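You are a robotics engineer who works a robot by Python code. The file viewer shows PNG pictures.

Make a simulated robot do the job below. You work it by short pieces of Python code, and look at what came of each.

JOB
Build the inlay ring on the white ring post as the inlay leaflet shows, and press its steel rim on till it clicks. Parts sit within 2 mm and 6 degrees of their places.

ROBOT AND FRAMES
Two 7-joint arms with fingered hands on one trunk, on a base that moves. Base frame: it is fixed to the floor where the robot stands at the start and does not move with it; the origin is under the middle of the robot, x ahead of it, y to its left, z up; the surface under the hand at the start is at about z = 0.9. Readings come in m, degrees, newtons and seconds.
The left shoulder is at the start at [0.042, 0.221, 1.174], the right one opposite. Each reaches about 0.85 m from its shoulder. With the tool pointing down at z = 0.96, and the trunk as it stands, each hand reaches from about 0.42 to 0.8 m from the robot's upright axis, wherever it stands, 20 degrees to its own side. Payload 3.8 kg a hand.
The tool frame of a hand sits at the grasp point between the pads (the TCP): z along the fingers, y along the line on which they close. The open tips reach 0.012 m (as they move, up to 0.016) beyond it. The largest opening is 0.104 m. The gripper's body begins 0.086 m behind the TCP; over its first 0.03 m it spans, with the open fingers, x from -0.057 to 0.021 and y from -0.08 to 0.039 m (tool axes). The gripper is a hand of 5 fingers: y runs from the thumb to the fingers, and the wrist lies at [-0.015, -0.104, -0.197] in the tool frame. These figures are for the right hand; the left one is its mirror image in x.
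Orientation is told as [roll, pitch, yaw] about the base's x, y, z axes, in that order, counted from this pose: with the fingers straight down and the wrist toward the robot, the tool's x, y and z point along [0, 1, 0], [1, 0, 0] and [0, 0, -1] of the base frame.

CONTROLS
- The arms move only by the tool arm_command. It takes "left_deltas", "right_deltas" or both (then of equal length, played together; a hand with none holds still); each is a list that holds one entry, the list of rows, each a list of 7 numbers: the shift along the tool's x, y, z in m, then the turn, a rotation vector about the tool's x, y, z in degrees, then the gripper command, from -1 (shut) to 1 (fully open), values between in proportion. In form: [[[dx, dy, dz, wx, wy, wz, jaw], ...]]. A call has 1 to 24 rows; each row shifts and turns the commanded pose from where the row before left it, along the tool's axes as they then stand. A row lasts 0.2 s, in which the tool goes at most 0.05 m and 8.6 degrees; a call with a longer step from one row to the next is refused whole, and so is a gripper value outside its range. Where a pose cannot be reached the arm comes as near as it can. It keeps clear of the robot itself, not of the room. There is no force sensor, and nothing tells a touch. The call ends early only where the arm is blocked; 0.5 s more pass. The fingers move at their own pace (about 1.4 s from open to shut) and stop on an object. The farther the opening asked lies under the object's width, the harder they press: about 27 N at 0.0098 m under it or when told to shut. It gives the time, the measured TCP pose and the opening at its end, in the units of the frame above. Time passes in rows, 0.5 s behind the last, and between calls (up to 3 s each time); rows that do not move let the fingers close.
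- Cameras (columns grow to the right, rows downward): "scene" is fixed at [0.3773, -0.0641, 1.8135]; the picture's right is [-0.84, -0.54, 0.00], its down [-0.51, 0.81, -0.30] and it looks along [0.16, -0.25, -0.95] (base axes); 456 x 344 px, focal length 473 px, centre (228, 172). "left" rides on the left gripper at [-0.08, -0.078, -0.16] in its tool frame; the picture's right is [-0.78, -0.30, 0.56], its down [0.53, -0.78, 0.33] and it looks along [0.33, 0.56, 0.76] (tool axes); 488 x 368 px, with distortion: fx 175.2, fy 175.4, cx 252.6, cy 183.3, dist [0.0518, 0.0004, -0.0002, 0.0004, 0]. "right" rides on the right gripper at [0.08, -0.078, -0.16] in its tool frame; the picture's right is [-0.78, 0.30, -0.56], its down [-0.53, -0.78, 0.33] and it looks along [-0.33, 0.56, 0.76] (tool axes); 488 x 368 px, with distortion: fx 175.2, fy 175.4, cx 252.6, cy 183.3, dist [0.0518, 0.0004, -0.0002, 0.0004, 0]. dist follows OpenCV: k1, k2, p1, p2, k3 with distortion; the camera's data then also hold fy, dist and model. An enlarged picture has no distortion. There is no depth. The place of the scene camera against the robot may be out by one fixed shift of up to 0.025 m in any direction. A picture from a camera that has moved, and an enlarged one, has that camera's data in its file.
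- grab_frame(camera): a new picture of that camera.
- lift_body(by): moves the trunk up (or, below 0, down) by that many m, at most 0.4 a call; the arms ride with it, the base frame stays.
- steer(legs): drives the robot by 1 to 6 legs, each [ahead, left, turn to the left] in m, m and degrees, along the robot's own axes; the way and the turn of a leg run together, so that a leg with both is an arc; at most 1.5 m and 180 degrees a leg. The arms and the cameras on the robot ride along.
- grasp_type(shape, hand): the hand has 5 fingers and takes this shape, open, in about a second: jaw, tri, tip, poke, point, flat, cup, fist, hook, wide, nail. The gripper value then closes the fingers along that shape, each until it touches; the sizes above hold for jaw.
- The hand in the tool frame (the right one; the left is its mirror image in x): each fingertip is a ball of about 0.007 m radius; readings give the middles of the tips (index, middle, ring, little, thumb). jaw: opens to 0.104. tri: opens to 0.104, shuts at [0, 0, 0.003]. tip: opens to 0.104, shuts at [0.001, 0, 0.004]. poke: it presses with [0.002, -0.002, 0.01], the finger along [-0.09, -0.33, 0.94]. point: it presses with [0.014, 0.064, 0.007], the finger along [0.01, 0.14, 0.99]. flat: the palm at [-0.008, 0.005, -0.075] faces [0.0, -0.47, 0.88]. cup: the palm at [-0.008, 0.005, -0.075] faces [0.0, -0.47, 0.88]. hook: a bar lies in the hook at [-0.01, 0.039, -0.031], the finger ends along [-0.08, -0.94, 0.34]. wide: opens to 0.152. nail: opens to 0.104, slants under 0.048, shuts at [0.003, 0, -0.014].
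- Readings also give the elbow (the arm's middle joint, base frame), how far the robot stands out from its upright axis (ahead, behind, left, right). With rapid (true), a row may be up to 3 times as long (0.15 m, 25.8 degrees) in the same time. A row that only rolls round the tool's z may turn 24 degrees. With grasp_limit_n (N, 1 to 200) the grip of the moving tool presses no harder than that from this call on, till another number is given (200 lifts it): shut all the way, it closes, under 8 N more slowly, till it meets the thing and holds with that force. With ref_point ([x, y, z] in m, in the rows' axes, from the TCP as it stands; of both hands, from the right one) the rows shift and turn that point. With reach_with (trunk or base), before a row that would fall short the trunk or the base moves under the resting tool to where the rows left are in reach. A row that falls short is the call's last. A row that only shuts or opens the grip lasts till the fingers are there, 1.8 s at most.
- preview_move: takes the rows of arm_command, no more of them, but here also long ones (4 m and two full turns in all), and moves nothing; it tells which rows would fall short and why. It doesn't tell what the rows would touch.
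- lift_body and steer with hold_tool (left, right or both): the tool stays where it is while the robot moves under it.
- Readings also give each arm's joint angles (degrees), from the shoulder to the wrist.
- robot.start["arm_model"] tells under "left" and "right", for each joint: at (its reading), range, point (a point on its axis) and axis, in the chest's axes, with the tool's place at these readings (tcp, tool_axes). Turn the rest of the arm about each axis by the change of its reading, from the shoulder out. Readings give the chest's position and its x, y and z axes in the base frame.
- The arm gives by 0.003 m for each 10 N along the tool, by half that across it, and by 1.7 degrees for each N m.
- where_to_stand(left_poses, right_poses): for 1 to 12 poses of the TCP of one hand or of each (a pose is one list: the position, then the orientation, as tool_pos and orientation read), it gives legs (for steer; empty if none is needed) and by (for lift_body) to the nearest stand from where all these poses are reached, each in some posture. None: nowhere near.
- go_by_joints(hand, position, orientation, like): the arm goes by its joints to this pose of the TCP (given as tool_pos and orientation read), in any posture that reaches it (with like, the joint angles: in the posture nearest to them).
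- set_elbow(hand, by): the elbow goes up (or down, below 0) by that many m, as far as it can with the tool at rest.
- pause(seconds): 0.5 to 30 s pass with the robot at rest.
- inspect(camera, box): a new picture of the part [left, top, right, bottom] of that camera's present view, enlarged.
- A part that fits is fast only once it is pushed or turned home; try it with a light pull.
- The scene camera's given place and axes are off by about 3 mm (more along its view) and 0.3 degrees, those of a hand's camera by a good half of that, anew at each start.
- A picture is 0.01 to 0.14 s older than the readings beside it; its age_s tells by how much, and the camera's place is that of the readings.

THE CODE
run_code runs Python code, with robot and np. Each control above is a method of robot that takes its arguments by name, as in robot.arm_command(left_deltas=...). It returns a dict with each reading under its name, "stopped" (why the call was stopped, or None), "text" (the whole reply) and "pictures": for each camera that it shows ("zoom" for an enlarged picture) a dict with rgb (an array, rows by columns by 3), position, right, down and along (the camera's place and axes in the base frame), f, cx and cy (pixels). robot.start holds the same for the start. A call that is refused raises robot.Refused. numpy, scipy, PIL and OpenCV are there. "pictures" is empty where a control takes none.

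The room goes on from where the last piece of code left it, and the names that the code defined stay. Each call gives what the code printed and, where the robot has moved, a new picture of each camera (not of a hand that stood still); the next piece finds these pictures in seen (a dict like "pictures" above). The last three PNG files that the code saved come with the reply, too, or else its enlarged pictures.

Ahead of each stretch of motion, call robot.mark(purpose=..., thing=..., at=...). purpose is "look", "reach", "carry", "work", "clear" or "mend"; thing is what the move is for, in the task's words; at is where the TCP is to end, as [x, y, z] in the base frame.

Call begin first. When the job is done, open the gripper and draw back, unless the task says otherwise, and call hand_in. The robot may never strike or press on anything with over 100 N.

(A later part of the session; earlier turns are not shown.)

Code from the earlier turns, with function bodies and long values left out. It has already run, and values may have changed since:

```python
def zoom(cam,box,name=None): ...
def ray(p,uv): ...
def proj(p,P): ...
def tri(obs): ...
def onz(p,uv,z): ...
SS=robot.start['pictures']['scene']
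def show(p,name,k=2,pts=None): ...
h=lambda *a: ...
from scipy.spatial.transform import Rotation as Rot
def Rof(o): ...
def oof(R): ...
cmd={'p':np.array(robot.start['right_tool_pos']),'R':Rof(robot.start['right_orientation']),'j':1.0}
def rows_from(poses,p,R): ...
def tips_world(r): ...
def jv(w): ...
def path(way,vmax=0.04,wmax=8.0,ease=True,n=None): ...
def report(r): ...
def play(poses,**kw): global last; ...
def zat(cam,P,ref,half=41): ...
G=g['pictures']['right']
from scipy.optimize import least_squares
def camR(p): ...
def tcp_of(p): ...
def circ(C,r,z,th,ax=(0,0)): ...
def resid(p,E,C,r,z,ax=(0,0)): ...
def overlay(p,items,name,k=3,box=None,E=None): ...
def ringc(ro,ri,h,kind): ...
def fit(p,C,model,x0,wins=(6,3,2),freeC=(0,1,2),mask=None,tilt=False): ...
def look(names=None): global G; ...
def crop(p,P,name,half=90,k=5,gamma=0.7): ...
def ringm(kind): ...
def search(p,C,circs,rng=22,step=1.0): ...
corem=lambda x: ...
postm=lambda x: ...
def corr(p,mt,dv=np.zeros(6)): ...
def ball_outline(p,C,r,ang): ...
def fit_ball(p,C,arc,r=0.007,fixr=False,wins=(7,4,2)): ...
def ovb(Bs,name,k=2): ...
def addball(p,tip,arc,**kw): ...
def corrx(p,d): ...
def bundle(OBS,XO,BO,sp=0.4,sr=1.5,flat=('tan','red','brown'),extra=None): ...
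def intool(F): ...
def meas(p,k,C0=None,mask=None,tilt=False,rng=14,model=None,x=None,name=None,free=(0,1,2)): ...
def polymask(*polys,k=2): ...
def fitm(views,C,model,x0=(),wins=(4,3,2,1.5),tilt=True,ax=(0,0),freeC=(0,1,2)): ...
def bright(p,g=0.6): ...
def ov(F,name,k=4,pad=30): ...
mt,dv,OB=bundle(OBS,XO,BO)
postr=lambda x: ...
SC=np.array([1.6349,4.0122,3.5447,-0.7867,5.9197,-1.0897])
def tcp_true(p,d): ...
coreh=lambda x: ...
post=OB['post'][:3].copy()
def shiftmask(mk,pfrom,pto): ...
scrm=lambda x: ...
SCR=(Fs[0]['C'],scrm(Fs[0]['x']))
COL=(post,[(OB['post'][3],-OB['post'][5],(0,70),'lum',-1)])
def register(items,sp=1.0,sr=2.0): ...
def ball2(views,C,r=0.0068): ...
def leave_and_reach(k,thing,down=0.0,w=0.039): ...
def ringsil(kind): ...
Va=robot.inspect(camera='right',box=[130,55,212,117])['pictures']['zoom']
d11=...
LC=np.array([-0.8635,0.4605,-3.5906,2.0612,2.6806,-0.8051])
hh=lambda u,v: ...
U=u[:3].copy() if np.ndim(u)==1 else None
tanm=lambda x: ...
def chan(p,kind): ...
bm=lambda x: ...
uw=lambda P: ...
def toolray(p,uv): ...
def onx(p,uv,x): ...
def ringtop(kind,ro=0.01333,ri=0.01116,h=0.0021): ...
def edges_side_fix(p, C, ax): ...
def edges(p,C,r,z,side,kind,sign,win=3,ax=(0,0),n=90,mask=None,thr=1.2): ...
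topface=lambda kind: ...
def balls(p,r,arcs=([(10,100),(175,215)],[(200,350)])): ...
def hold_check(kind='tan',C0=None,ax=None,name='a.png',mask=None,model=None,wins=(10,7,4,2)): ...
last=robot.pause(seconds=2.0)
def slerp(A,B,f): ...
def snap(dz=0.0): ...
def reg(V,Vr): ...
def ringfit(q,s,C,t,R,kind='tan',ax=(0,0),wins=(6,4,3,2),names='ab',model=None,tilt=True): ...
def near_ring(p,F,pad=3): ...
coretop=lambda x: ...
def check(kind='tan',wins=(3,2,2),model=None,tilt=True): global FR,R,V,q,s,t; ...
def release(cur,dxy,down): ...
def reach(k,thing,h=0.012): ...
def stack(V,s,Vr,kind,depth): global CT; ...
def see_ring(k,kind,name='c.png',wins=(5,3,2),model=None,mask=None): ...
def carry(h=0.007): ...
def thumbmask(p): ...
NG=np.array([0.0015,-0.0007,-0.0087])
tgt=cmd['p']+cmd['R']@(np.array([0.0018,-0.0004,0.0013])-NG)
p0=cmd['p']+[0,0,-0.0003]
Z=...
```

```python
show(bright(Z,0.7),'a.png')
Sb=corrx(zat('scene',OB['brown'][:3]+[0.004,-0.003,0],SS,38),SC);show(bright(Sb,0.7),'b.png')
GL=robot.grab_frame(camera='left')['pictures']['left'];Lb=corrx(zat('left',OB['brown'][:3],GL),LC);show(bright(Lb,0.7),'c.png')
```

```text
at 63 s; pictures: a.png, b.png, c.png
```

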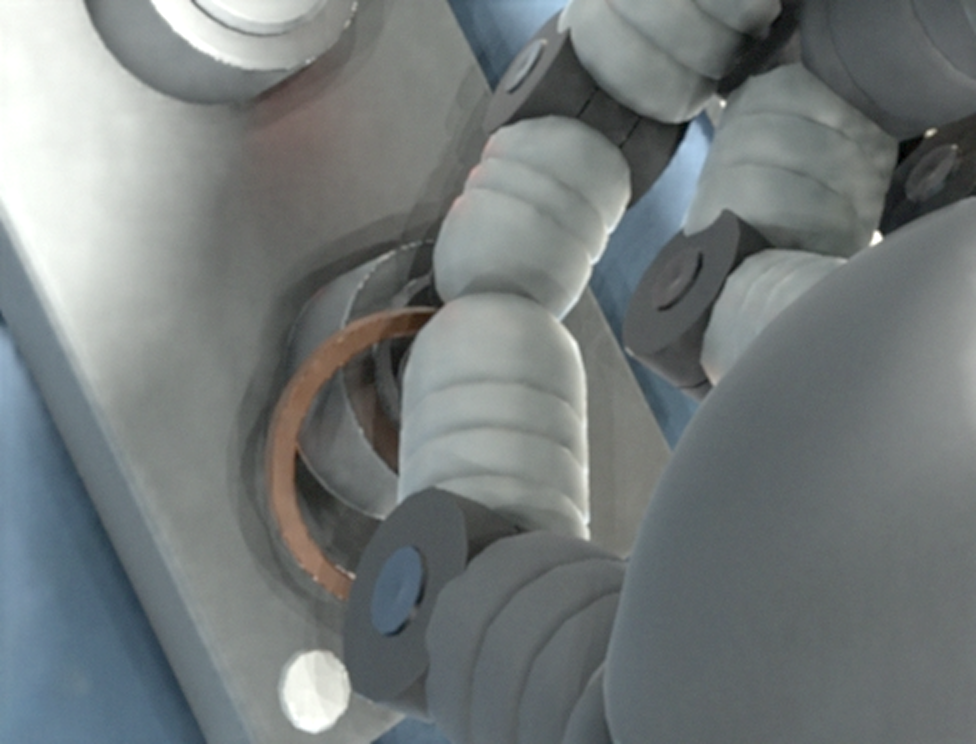

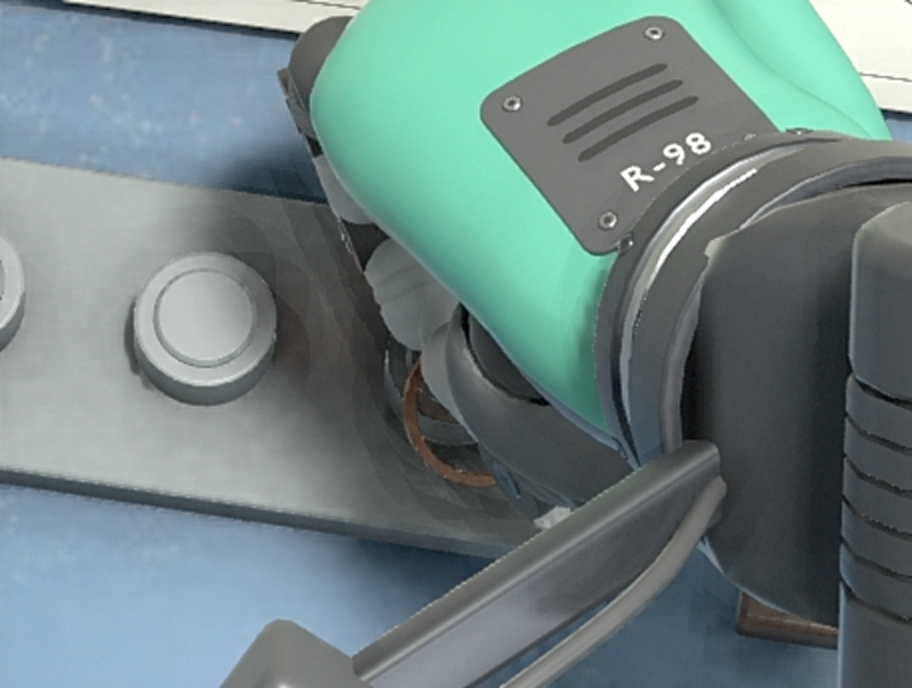

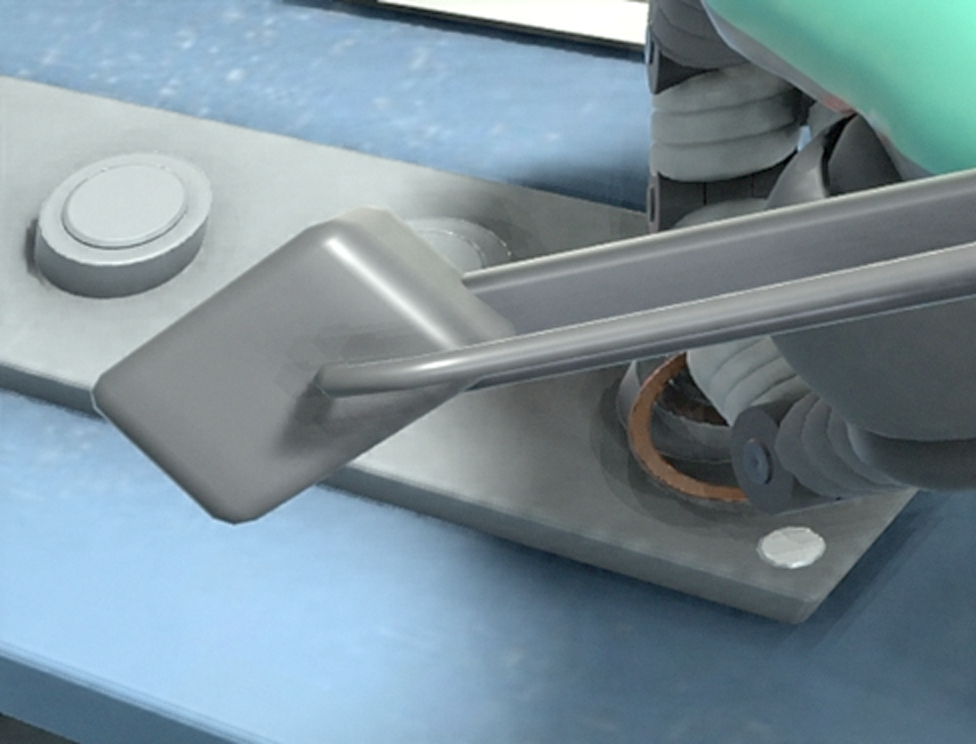

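```python
Vst=zat('right',OB['steel'][:3],G);Vpo=zat('right',post,G)
db=register([(Vst,'steel',None),(Vpo,COL,None),(Vpo,SCR,None)]);qb=corr(Z,mt,db);tb,Rb=tcp_true(Z,db)
ptsq=[(425,318),(380,325),(335,350),(300,390),(283,440),(282,490),(298,540),(335,580)]
ptss=[(420,368),(410,400),(413,435),(432,463),(465,479),(490,481)]
ptsl=[(680,364),(652,392),(638,425),(648,460),(680,483),(730,494)]
def ringdist(v):
    C=v[:3]/1000;ax=v[3:5];th=np.linspace(0,2*np.pi,720);P=circ(C,0.01225,-0.001,th,ax);out=[]
    for p,pts in ((qb,ptsq),(Sb,ptss),(Lb,ptsl)):
        uv=proj(p,P)
        for x in pts: out.append(np.min(np.linalg.norm(uv-np.array(hh(*x)),axis=1)))
    return np.array(out)
best=None
for a in np.radians(np.arange(0,360,45)):
    v0=np.r_[(OB['brown'][:3]+[0.010*np.cos(a),0.010*np.sin(a),-0.004])*1000,-0.4*np.sin(a),0.4*np.cos(a)]
    s_=least_squares(ringdist,v0,diff_step=None,x_scale=[1,1,1,.1,.1])
    if best is None or s_.cost<best.cost: best=s_
print(best.x,best.cost);BC=best.x[:3]/1000;Bax=best.x[3:5]
Fb_=fitm([(qb,polymask([(430,300),(400,380),(398,500),(345,590),(345,740),(900,740),(900,100)])),(Sb,polymask([(420,350),(425,390),(460,420),(500,490),(700,500),(700,300)])),(Lb,polymask([(685,340),(700,400),(735,440),(745,510),(900,510),(900,340)]))],BC,topface('red'),ax=Bax,wins=(3,2,2))
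BC,Bax=Fb_[0]['C'],Fb_[0]['ax']
for F_,n in zip(Fb_,'abc'): overlay(bright(F_['p'],0.7),[(BC,0.01333,0,Bax),(BC,0.01116,0,Bax)],n+'.png',2)
P=circ(BC,0.0133,0,np.radians(np.arange(0,360,30)),Bax);print((P-tb)@Rb*1000)
print('z range',P[:,2].min(),P[:,2].max(),'from pedestal',(BC-OB['brown'][:3])*1000,'uw',uw(BC),uw(OB['brown'][:3]))
```

```text
numpy/_core/fromnumeric.py:3860: RuntimeWarning: Mean of empty slice.
  return _methods._mean(a, axis=axis, dtype=dtype,
numpy/_core/_methods.py:144: RuntimeWarning: invalid value encountered in scalar divide
  ret = ret.dtype.type(ret / rcount)
view err [-0.3005  0.9687  1.8833  0.4579 -2.9596 -0.6311] rms [(0.16, 98), (0.18, 35), (nan, 0)]
[ 491.6943 -345.8813  921.9673   -0.2263   -0.2534] 3.4013328446670745
C [ 491.467  -345.5219  923.1047] x [] tilt [-23.7621 -17.566 ] rms 0.44 177
[[  9.6589  -0.2847 -10.6855]
 [ 14.18    -4.3822  -7.4968]
 [ 15.5941 -10.2154  -4.1246]
 [ 13.5223 -16.2213  -1.4724]
 [  8.5196 -20.7907  -0.251 ]
 [  1.9267 -22.6991  -0.7875]
 [ -4.4901 -21.4353  -2.9382]
 [ -9.0112 -17.3379  -6.1269]
 [-10.4253 -11.5047  -9.4991]
 [ -8.3535  -5.4988 -12.1513]
 [ -3.3508  -0.9294 -13.3727]
 [  3.2421   0.9791 -12.8362]]
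z range 0.9165871614636678 0.9296221885920328 from pedestal [-8.3743  5.9004 -0.605 ] uw [-91.0887  -8.7997 923.1047] [-85.7336  -0.0666 923.7097]
at 63 s; pictures: a.png, b.png, c.png
```

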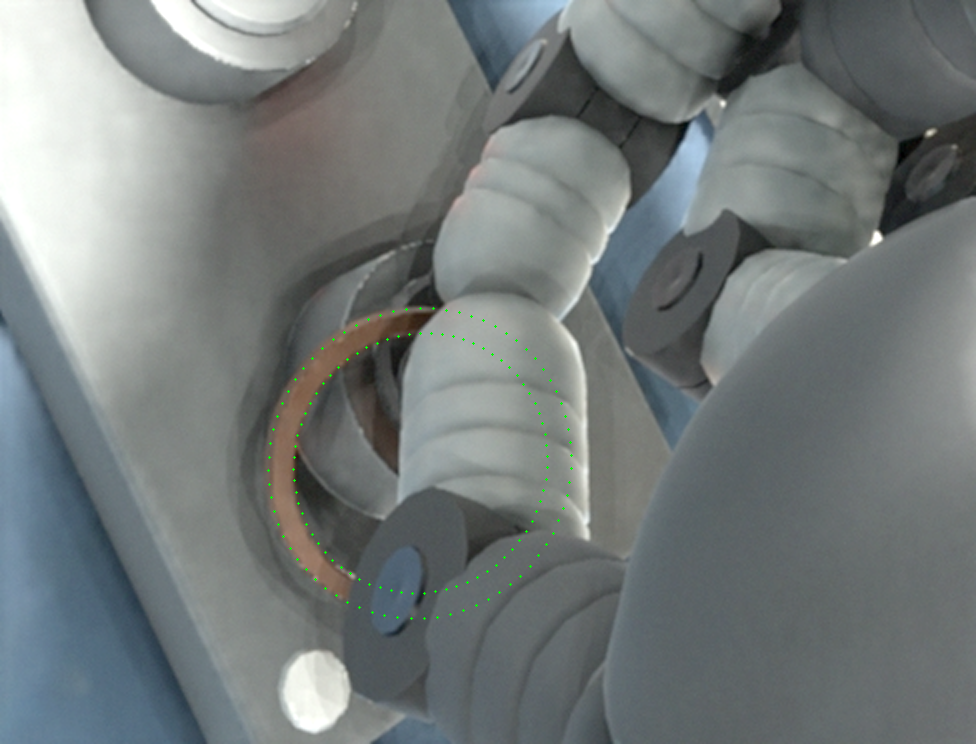

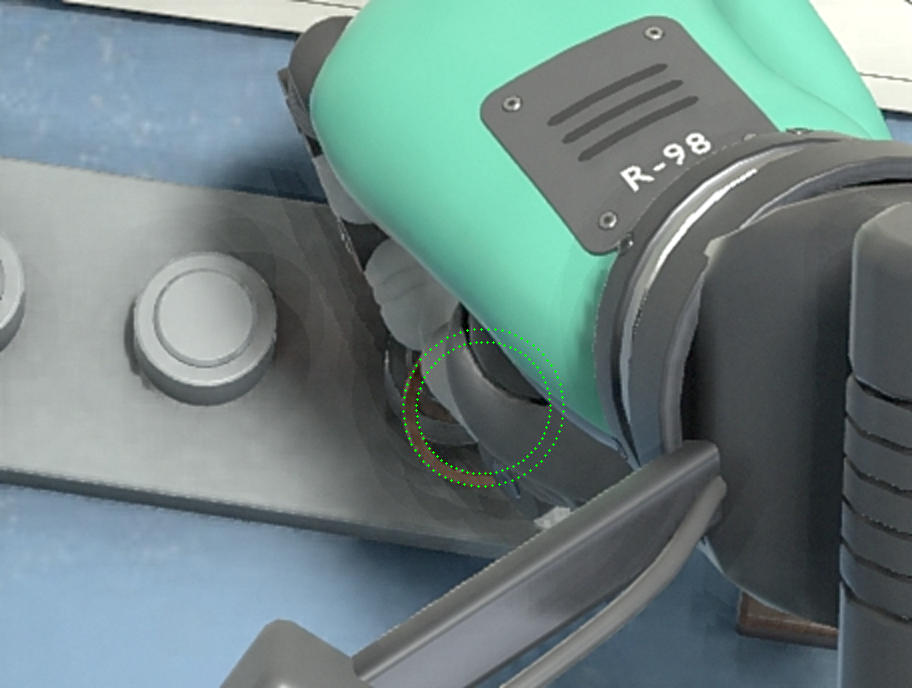

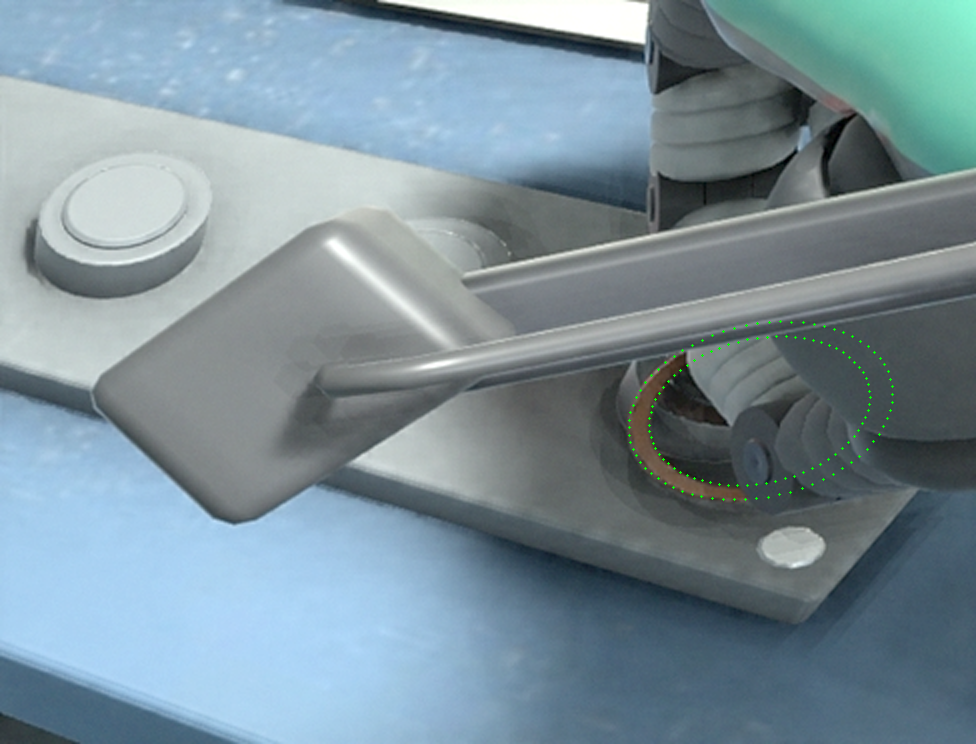

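```python
robot.mark(purpose='mend',thing='brown inlay ring',at=[float(x) for x in cmd['p']+[0,0,0.004]])
Zprev=Z;p0=cmd['p'].copy()
r=play([(p0+[0,0,z/1000],cmd['R'],-1) for z in (1,2,3,4)])
def three(P):
    look();t,R=tcp_of(G)
    Z=zat('right',t+R@np.array([0.0015,-0.0007,-0.0087]),G);S=corrx(zat('scene',P+[0.004,-0.003,0],SS,38),SC)
    GL=robot.grab_frame(camera='left')['pictures']['left'];L=corrx(zat('left',P,GL),LC)
    return Z,S,L
Z,Sb,Lb=three(OB['brown'][:3]);show(bright(Z,0.7),'a.png');show(bright(Sb,0.7),'b.png');show(bright(Lb,0.7),'c.png')
```

```text
t 63.8 stopped None pos [0.4995, -0.3526, 0.9186] ori [0.2, 0.0, -29.9] w 0.0002
 meas-cmd mm [-0.2573  0.9677 -0.0097] cmd [ 0.4998 -0.3536  0.9186]
 tips [[0.0034, 0.0079, -0.0131], [-0.0084, -0.0036, -0.055], [-0.0252, -0.006, -0.0618], [-0.0369, -0.0069, -0.0668], [0.0031, -0.0044, -0.0158]]
 joints [36.6, 69.1, -32.7, 117.2, 39.6, -82.3, 67.2] chest [0.0021, -0.0003, 1.1773] base [-0.0033, -0.0012, -0.0]
settled [ 0.5001 -0.3538  0.9196] [  0.229    0.1882 -30.0345] minus cmd [ 0.306  -0.247   0.9485]
at 64 s; pictures: scene, a.png, b.png, c.png
```

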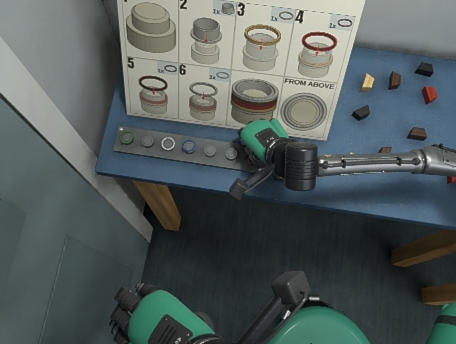

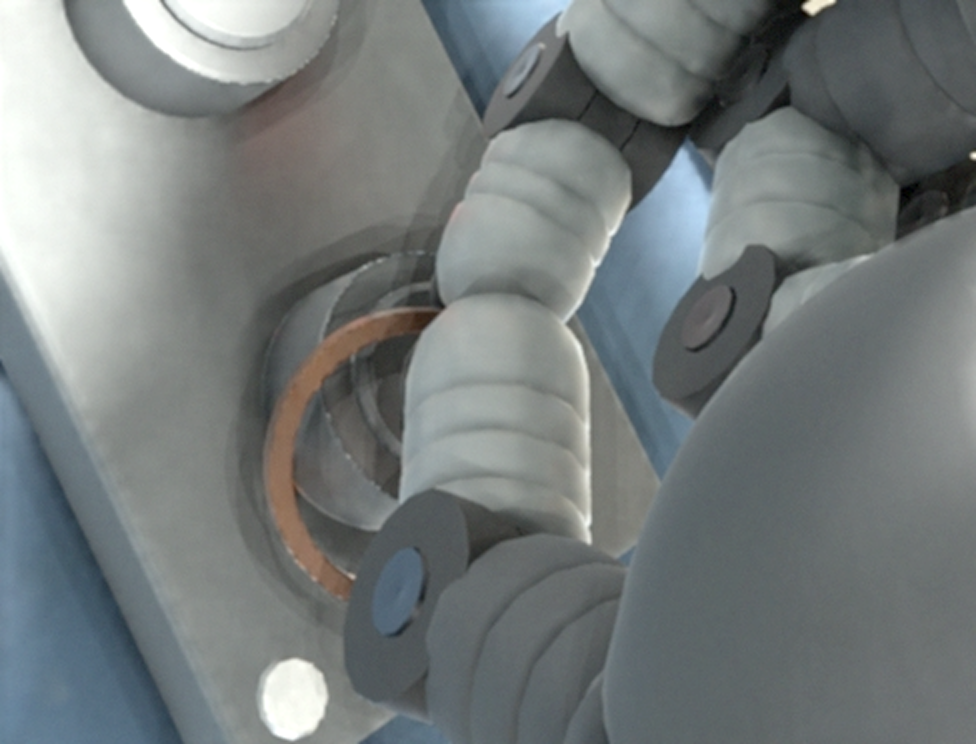

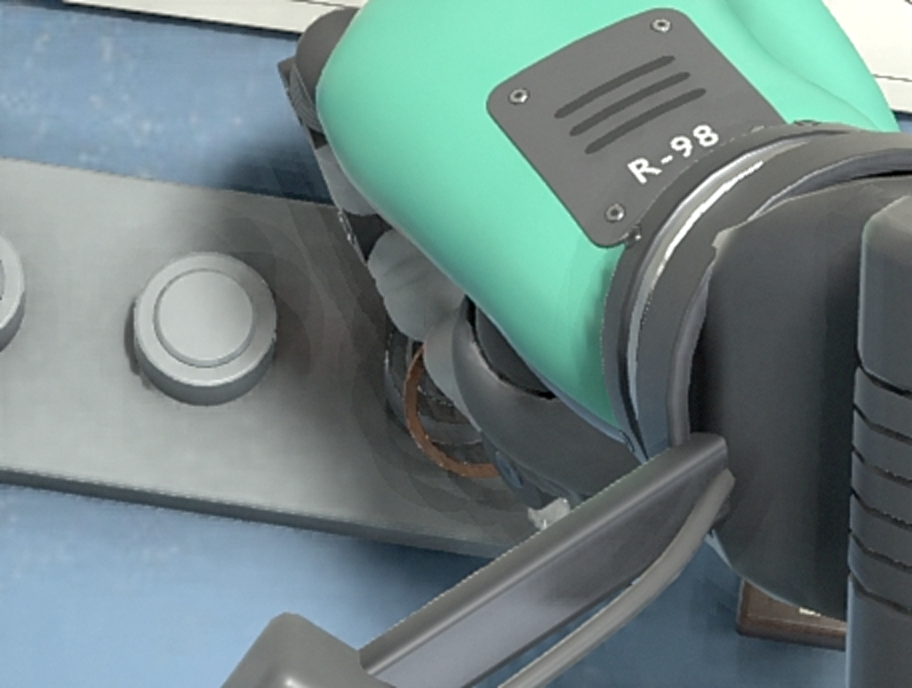

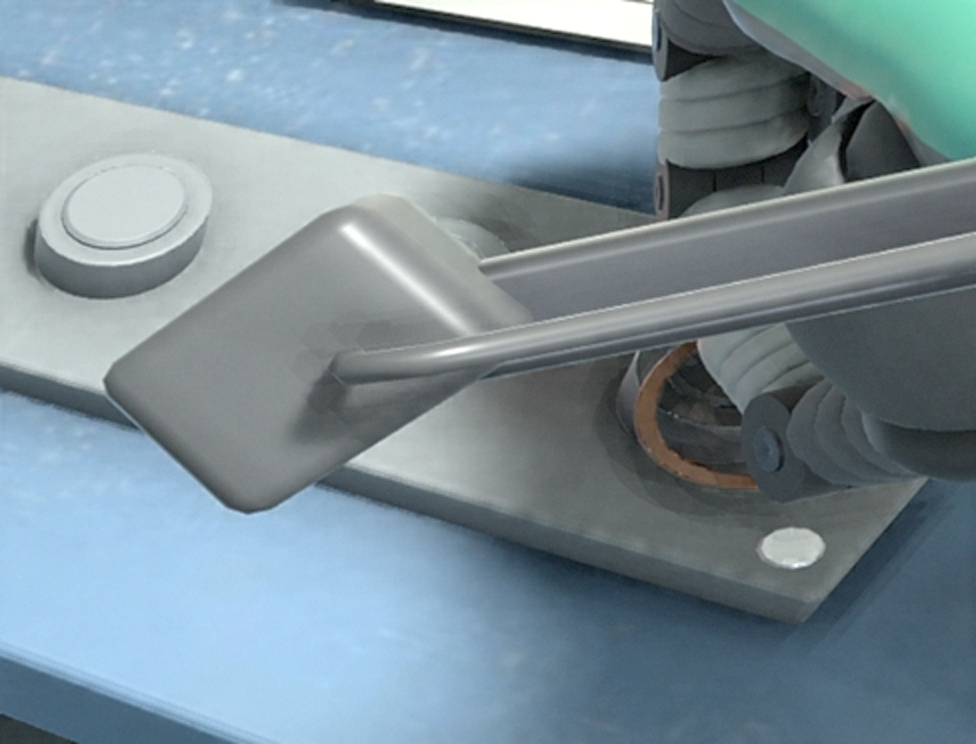

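```python
Vst=zat('right',OB['steel'][:3],G);Vpo=zat('right',post,G);Vsc=zat('right',SCR[0],G)
db=register([(Vst,'steel',None),(Vpo,COL,None)]);qb=corr(Z,mt,db);tb,Rb=tcp_true(Z,db);print((tb-cmd['p'])*1000)
mks3=[(qb,polymask([(440,290),(403,380),(398,500),(348,590),(345,740),(900,740),(900,100)])),(Sb,polymask([(424,330),(426,385),(462,415),(497,480),(700,500),(700,300)])),(Lb,polymask([(692,330),(705,385),(740,425),(752,500),(900,510),(900,330)]))]
for ax_,dz in ((np.array([-0.226,-0.253]),0.0035),(Bax,0.0042),(np.array([-0.33,-0.3]),0.004)):
    Fb_=fitm(mks3,BC+[0,0,dz],topface('red'),ax=ax_,wins=(6,4,3,2,2))
BC2,Bax2=Fb_[0]['C'],Fb_[0]['ax']
for F_,n in zip(Fb_,'abc'): ov(F_,n+'.png',5 if n=='a' else 8)
P=circ(BC2,0.0133,0,np.radians(np.arange(0,360,30)),Bax2);print((P-tb)@Rb*1000)
print('centre in tool',Rb.T@(BC2-tb)*1000,'normal in tool',Rb.T@Rot.from_rotvec([*Bax2,0]).as_matrix()[:,2])
```

```text
view err [-1.0794  0.0618 -0.6971 -0.227  -1.362   0.6757] rms [(0.21, 100), (0.18, 35)]
[-0.7734 -0.1851  0.2514]
C [ 491.8461 -345.9774  925.9914] x [] tilt [-25.4789 -15.3168] rms 0.39 146
C [ 491.7711 -345.8005  926.2994] x [] tilt [-27.0804 -15.4536] rms 0.36 170
C [ 491.7769 -345.829   926.2395] x [] tilt [-27.4021 -15.0796] rms 0.35 159
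[[ 10.439    0.4968 -10.6619]
 [ 14.7889  -3.5328  -7.1635]
 [ 16.0583  -9.3537  -3.7133]
 [ 13.9071 -15.4061  -1.2358]
 [  8.9117 -20.0683  -0.3948]
 [  2.4107 -22.0911  -1.4157]
 [ -3.8541 -20.9325  -4.0249]
 [ -8.204  -16.9029  -7.5232]
 [ -9.4734 -11.082  -10.9734]
 [ -7.3222  -5.0296 -13.4509]
 [ -2.3268  -0.3674 -14.2919]
 [  4.1743   1.6555 -13.271 ]]
centre in tool [  3.2925 -10.2178  -7.3434] normal in tool [ 0.2726 -0.4459 -0.8526]
at 64 s; pictures: a.png, b.png, c.png
```

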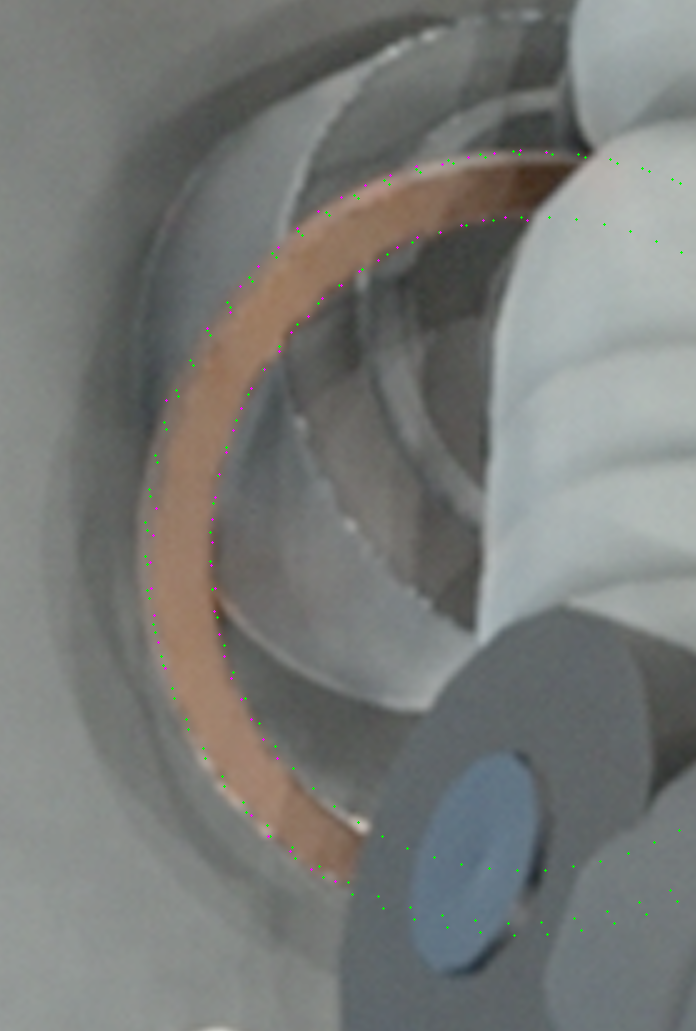

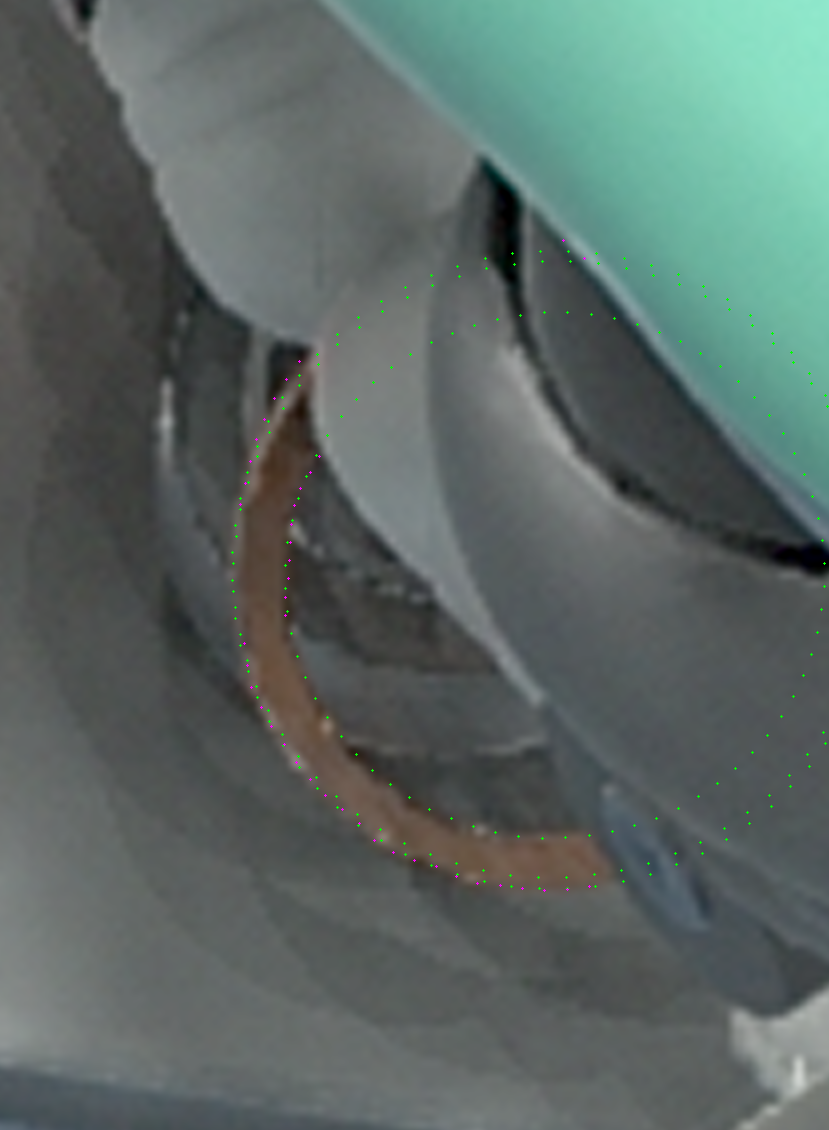

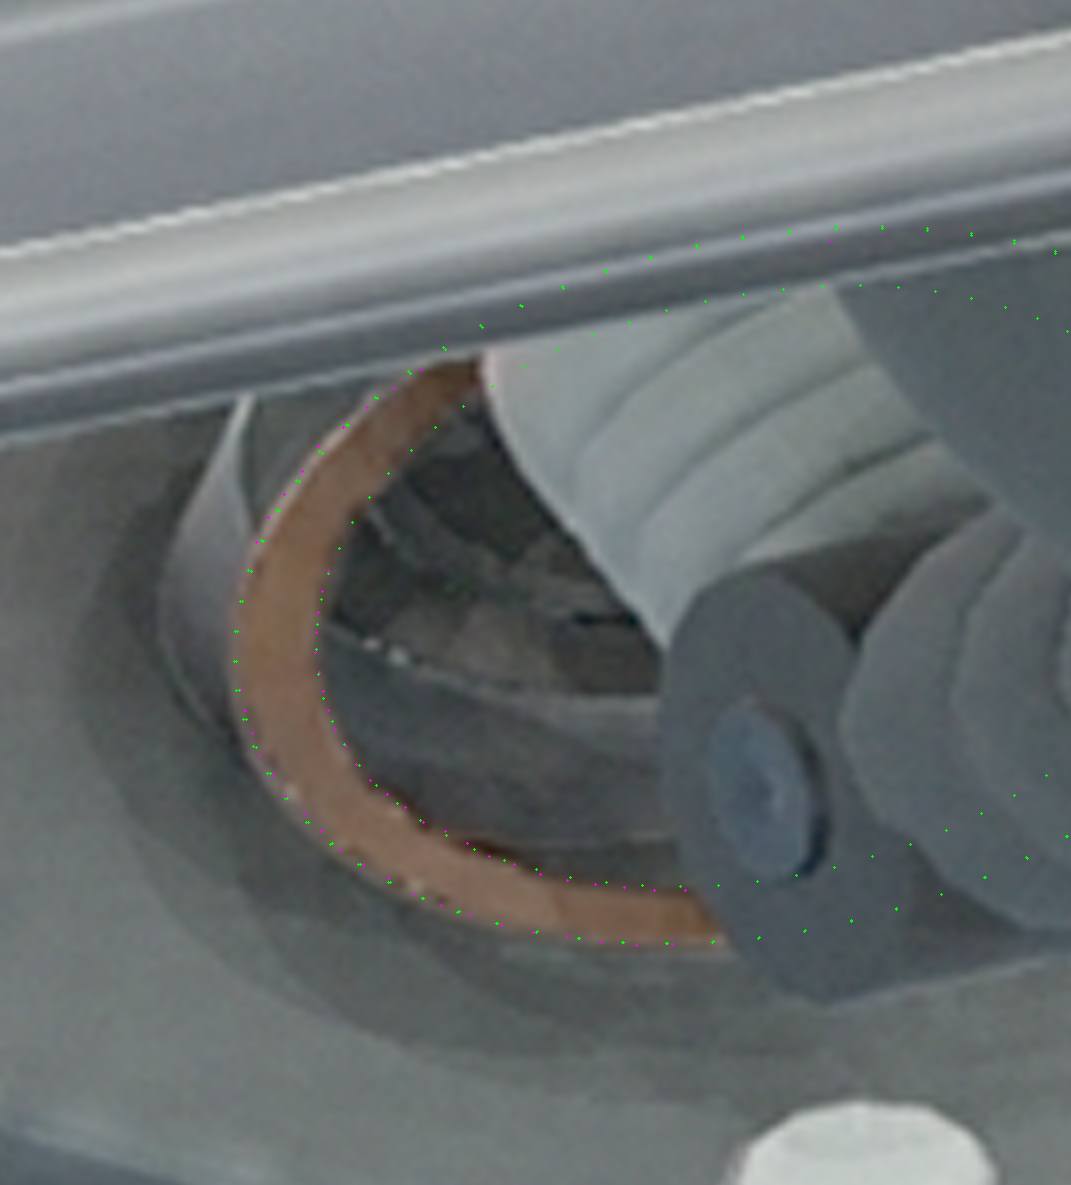

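```python
Zr=zat('right',OB['red'][:3],G);qr=corr(Zr,mt,db)
pedm=lambda x:[(x[0],0,'all','rgb',0),(x[1],x[2],'all','rgb',0)]
Fp=fitm([(qr,None),(Sb,None),(corr(Va,mt,d11),None)][:2],OB['red'][:3]+[0,0,-0.0022],pedm,[0.0124,0.0079,0.0012],tilt=False,wins=(5,3,2));ov(Fp[0],'a.png',5)
PX=Fp[0]['x'];PZ=Fp[0]['C'][2]
mq=near_ring(qb,Fb_[0],4)
Fp2=fitm([(qb,lambda uv:mq(uv) or uv[0]>198)],np.r_[OB['brown'][:2],PZ],lambda _:pedm(PX),tilt=False,freeC=(0,1),wins=(5,3,2));ov(Fp2[0],'b.png',5)
PED=Fp2[0]['C'].copy();print('pedestal',PED*1000,'by pitch',(Fp[0]['C']-0.04285*U)*1000)
for xt in (0,8,16):
  for yt in (20,27):
    n=Rb@np.array([np.sin(np.radians(xt)),-np.sin(np.radians(yt)),0]);n[2]=np.sqrt(1-n[0]**2-n[1]**2);v=np.cross([0,0,1],n);ax_=(v/np.linalg.norm(v)*np.arccos(n[2]))[:2]
    print(xt,yt,end=' ');F_=fitm(mks3,BC2+[0,0,-0.00017*(16-xt)],topface('red'),ax=ax_,tilt=False,wins=(5,3,2,2))
    print('    centre in tool',Rb.T@(F_[0]['C']-tb)*1000)
```

```text
C [ 539.2231 -334.5279  921.42  ] x [11.9067  7.8857  1.4088] tilt [0. 0.] rms 0.19 331
C [ 499.9489 -351.5346  921.42  ] x [] tilt [0. 0.] rms 0.5 40
pedestal [ 499.9489 -351.5346  921.42  ] by pitch [ 499.8724 -351.488   921.42  ]
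0 20 C [ 492.3663 -346.7406  923.4825] x [] tilt [ -9.9987 -17.3212] rms 0.67 174
    centre in tool [ 2.7853 -9.2462 -4.5905]
0 27 C [ 492.3468 -346.5618  924.2202] x [] tilt [-13.4982 -23.3836] rms 0.94 176
    centre in tool [ 2.9337 -9.3539 -5.3274]
8 20 C [ 492.0719 -346.4462  924.7476] x [] tilt [-17.1077 -13.2999] rms 0.53 177
    centre in tool [ 2.8987 -9.6508 -5.8544]
8 27 C [ 492.0533 -346.2989  925.1812] x [] tilt [-20.7463 -19.3199] rms 0.5 179
    centre in tool [ 3.0189 -9.7414 -6.2872]
16 20 C [ 491.8635 -345.9912  926.0264] x [] tilt [-24.3034  -9.3967] rms 0.46 153
    centre in tool [  3.1944 -10.0613  -7.1311]
16 27 C [ 491.7466 -345.7541  926.4156] x [] tilt [-28.1284 -15.4258] rms 0.39 136
    centre in tool [  3.343  -10.2818  -7.5191]
at 64 s; pictures: a.png, b.png
```

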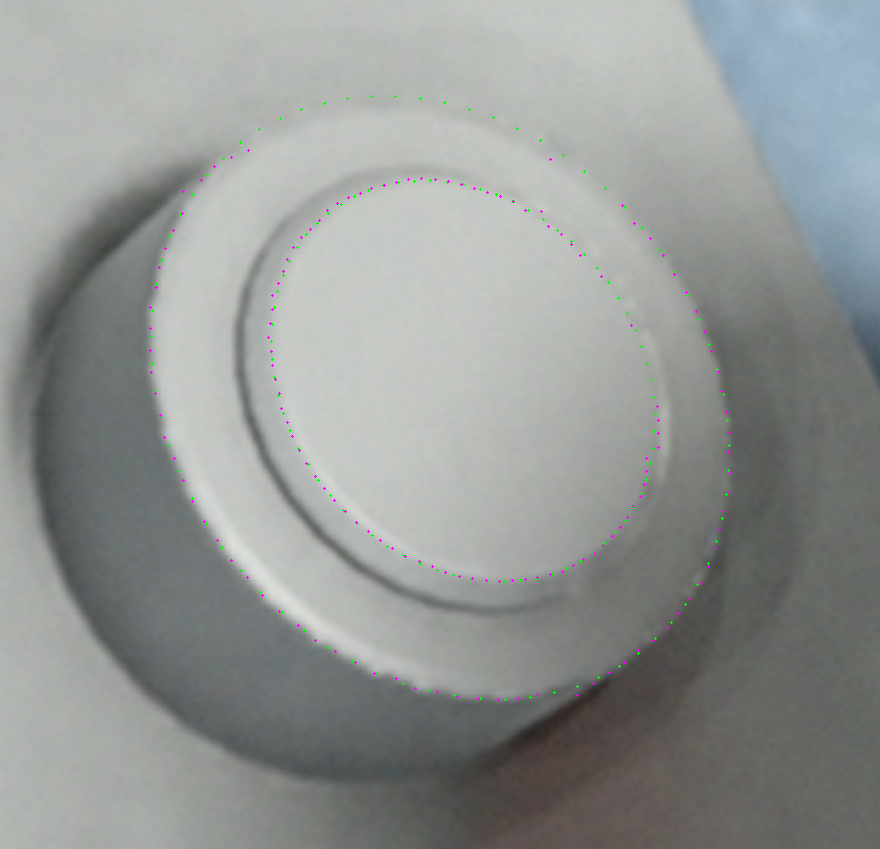

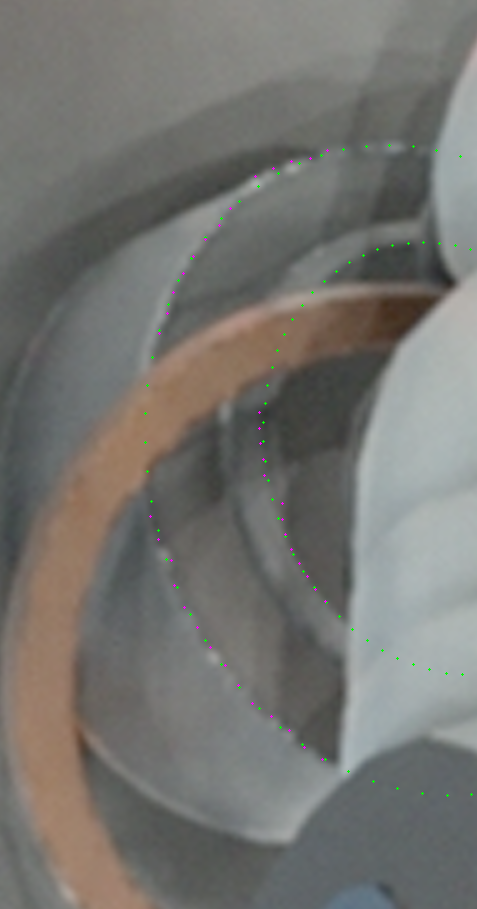

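```python
Q=cmd['R'];off=tb-cmd['p']
def tcp_for(ped_tool_xy,z):
    p=PED-Q@np.array([*ped_tool_xy,0])/1000;p[2]=z;return p-off*np.array([0.5,0.5,1])
pA=tcp_for((3.1,-9.9),0.9258);pB=tcp_for((3.1,-9.9),0.9228)
robot.mark(purpose='mend',thing='brown inlay ring',at=[float(x) for x in tcp_for((3.1,-10.8),0.9175)])
up=cmd['p'].copy();up[2]=pA[2]
r=play(path([(up,Q,-1),(pA,Q,-1),(pB,Q,-1)],vmax=0.003))
def look_brown(ax,C):
    global Z,Sb,Lb,qb,tb,Rb
    Z,Sb,Lb=three(OB['brown'][:3])
    Vst=zat('right',OB['steel'][:3],G);Vpo=zat('right',post,G);Zr=zat('right',OB['red'][:3],G)
    db=register([(Vst,'steel',None),(Vpo,COL,None),(Zr,(Fp[0]['C'],pedm(PX)),None)]);qb=corr(Z,mt,db);tb,Rb=tcp_true(Z,db)
    print('true tcp',tb*1000,(tb-cmd['p'])*1000,'pedestal in tool',Rb.T@(PED-tb)*1000)
    for p,n in ((qb,'a'),(Sb,'b'),(Lb,'c')): overlay(bright(p,0.7),[(PED,0.0119,0),(PED,0.01333,0.0022)],n+'.png',2)
look_brown(None,None)
```

```text
t 65.7 stopped None pos [0.5082, -0.358, 0.9246] ori [0.2, 0.0, -29.9] w 0.0002
 meas-cmd mm [0.8407 1.0767 2.0514] cmd [ 0.5074 -0.3591  0.9225]
 tips [[0.0034, 0.0079, -0.0131], [-0.0084, -0.0036, -0.055], [-0.0252, -0.006, -0.0618], [-0.0369, -0.0069, -0.0668], [0.0031, -0.0044, -0.0158]]
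 joints [38.0, 68.1, -32.5, 115.1, 40.1, -82.5, 65.2] chest [0.0022, -0.0003, 1.1773] base [-0.0033, -0.0012, -0.0]
settled [ 0.5069 -0.3589  0.9237] [  0.1907   0.1318 -30.0258] minus cmd [-0.4964  0.1948  1.1399]
view err [ 0.6607 -0.5371  0.5471  0.1121 -1.1709  0.9093] rms [(0.14, 99), (0.16, 35), (0.26, 160)]
true tcp [ 507.5236 -359.419   924.2356] [ 0.1643 -0.3423  1.687 ] pedestal in tool [  3.0342 -10.4969   2.8419]
at 66 s; pictures: scene, right, a.png, b.png, c.png
```

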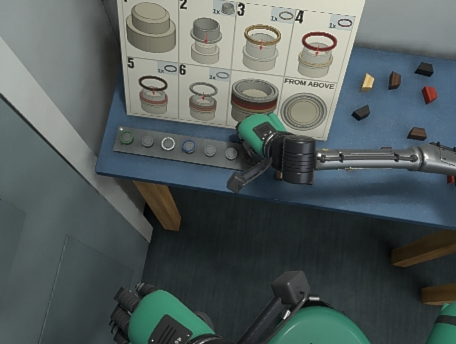

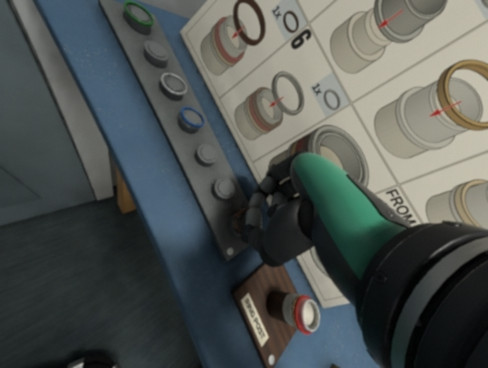

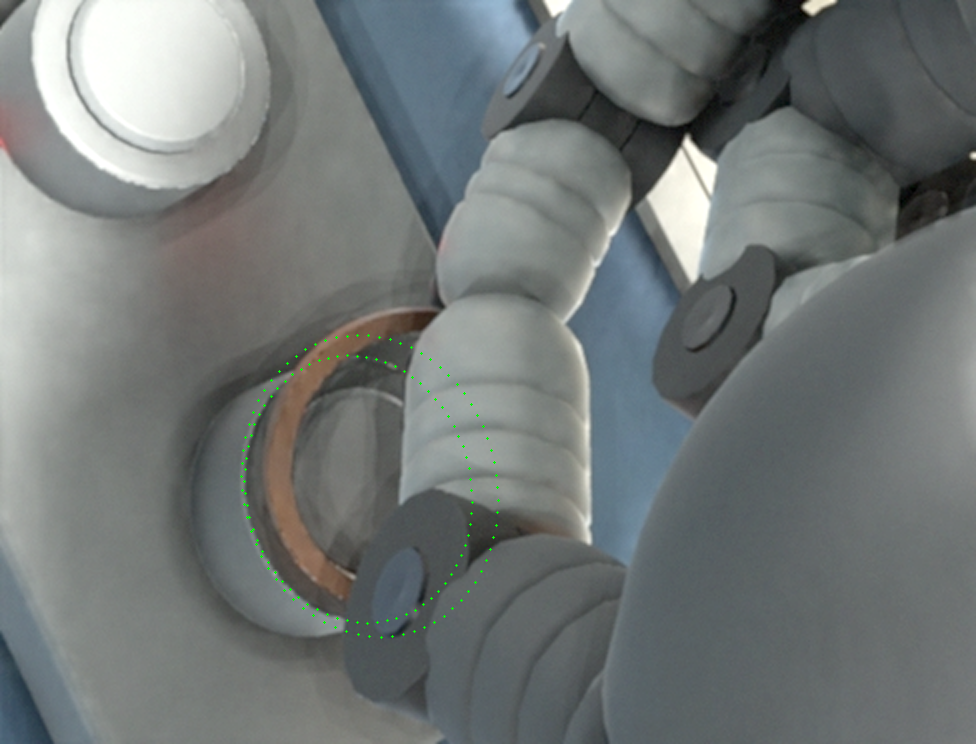

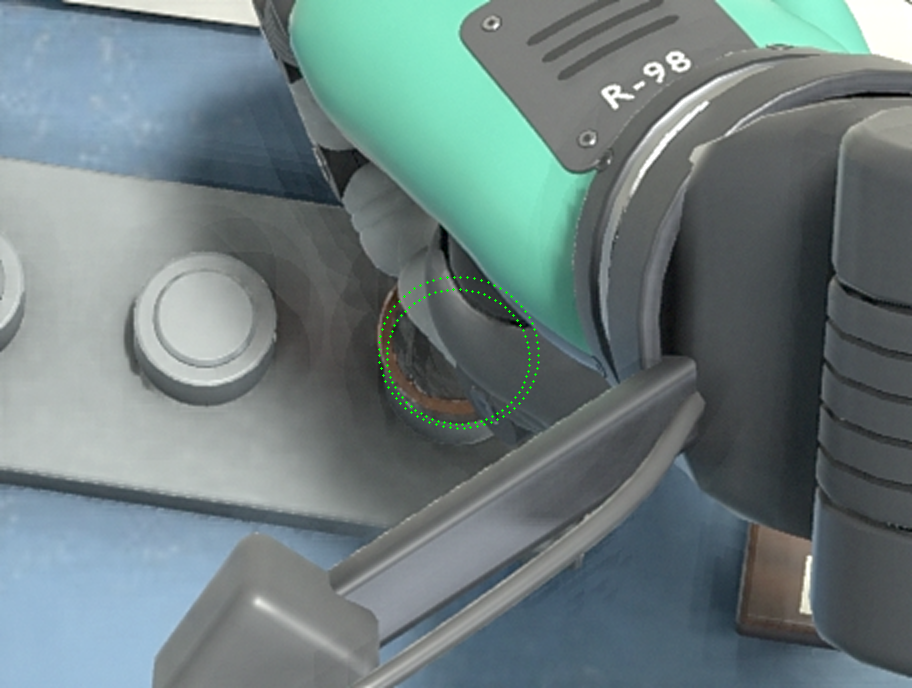

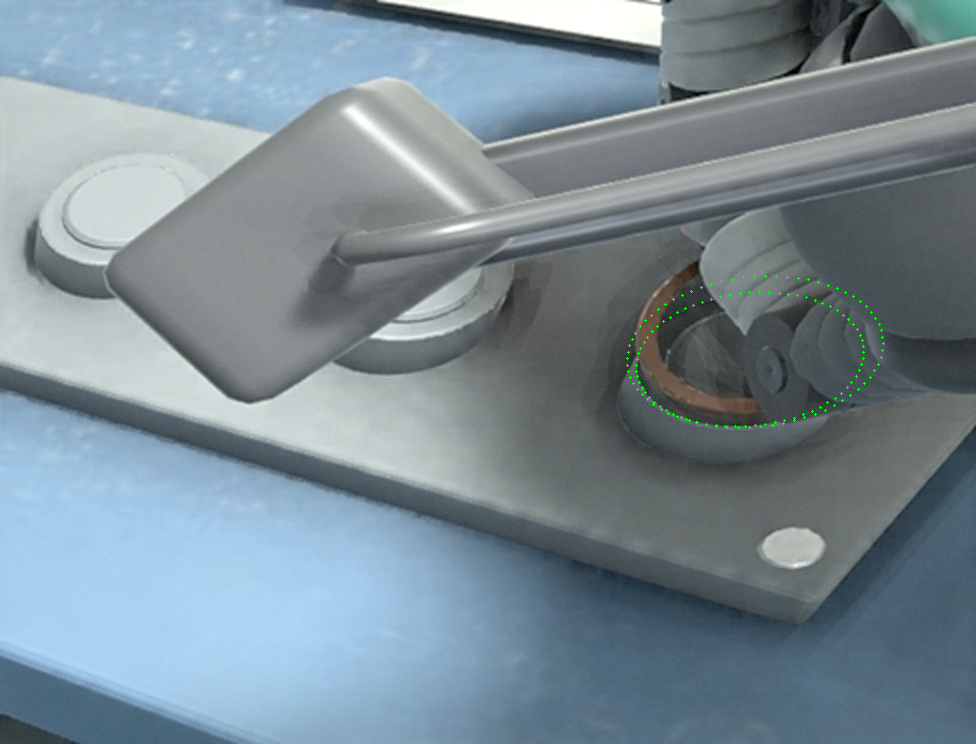

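```python
p0=cmd['p'].copy()
r=play([(p0+Q@np.array([0,y,z])/1000,Q,-1) for y,z in ((-0.4,0.7),(-0.5,1.5),(-0.4,2.5),(-0.2,3.5),(0,4.5),(0.2,5.5),(0.3,6.2))])
look_brown(None,None)
```

```text
t 67.3 stopped None pos [0.5073, -0.3579, 0.918] ori [0.2, 0.1, -29.9] w 0.0002
 meas-cmd mm [-0.3191  1.3267  1.6514] cmd [ 0.5076 -0.3592  0.9163]
 tips [[0.0034, 0.0079, -0.0131], [-0.0084, -0.0036, -0.055], [-0.0252, -0.006, -0.0618], [-0.0369, -0.0069, -0.0668], [0.0031, -0.0044, -0.0158]]
 joints [37.3, 68.1, -32.7, 115.0, 39.6, -81.9, 65.5] chest [0.0021, -0.0003, 1.1773] base [-0.0033, -0.0012, -0.0]
settled [ 0.5067 -0.36    0.9185] [  0.1269   0.2901 -29.9685] minus cmd [-0.9196 -0.7611  2.1142]
view err [ 0.2775  0.4422 -0.0576  0.6257 -3.7695  0.0076] rms [(0.15, 99), (0.16, 35), (0.24, 161)]
true tcp [ 506.977  -359.5456  918.4052] [-0.6421 -0.3189  2.0566] pedestal in tool [  3.4433 -10.0964  -2.9775]
at 67 s; pictures: scene, right, a.png, b.png, c.png
```

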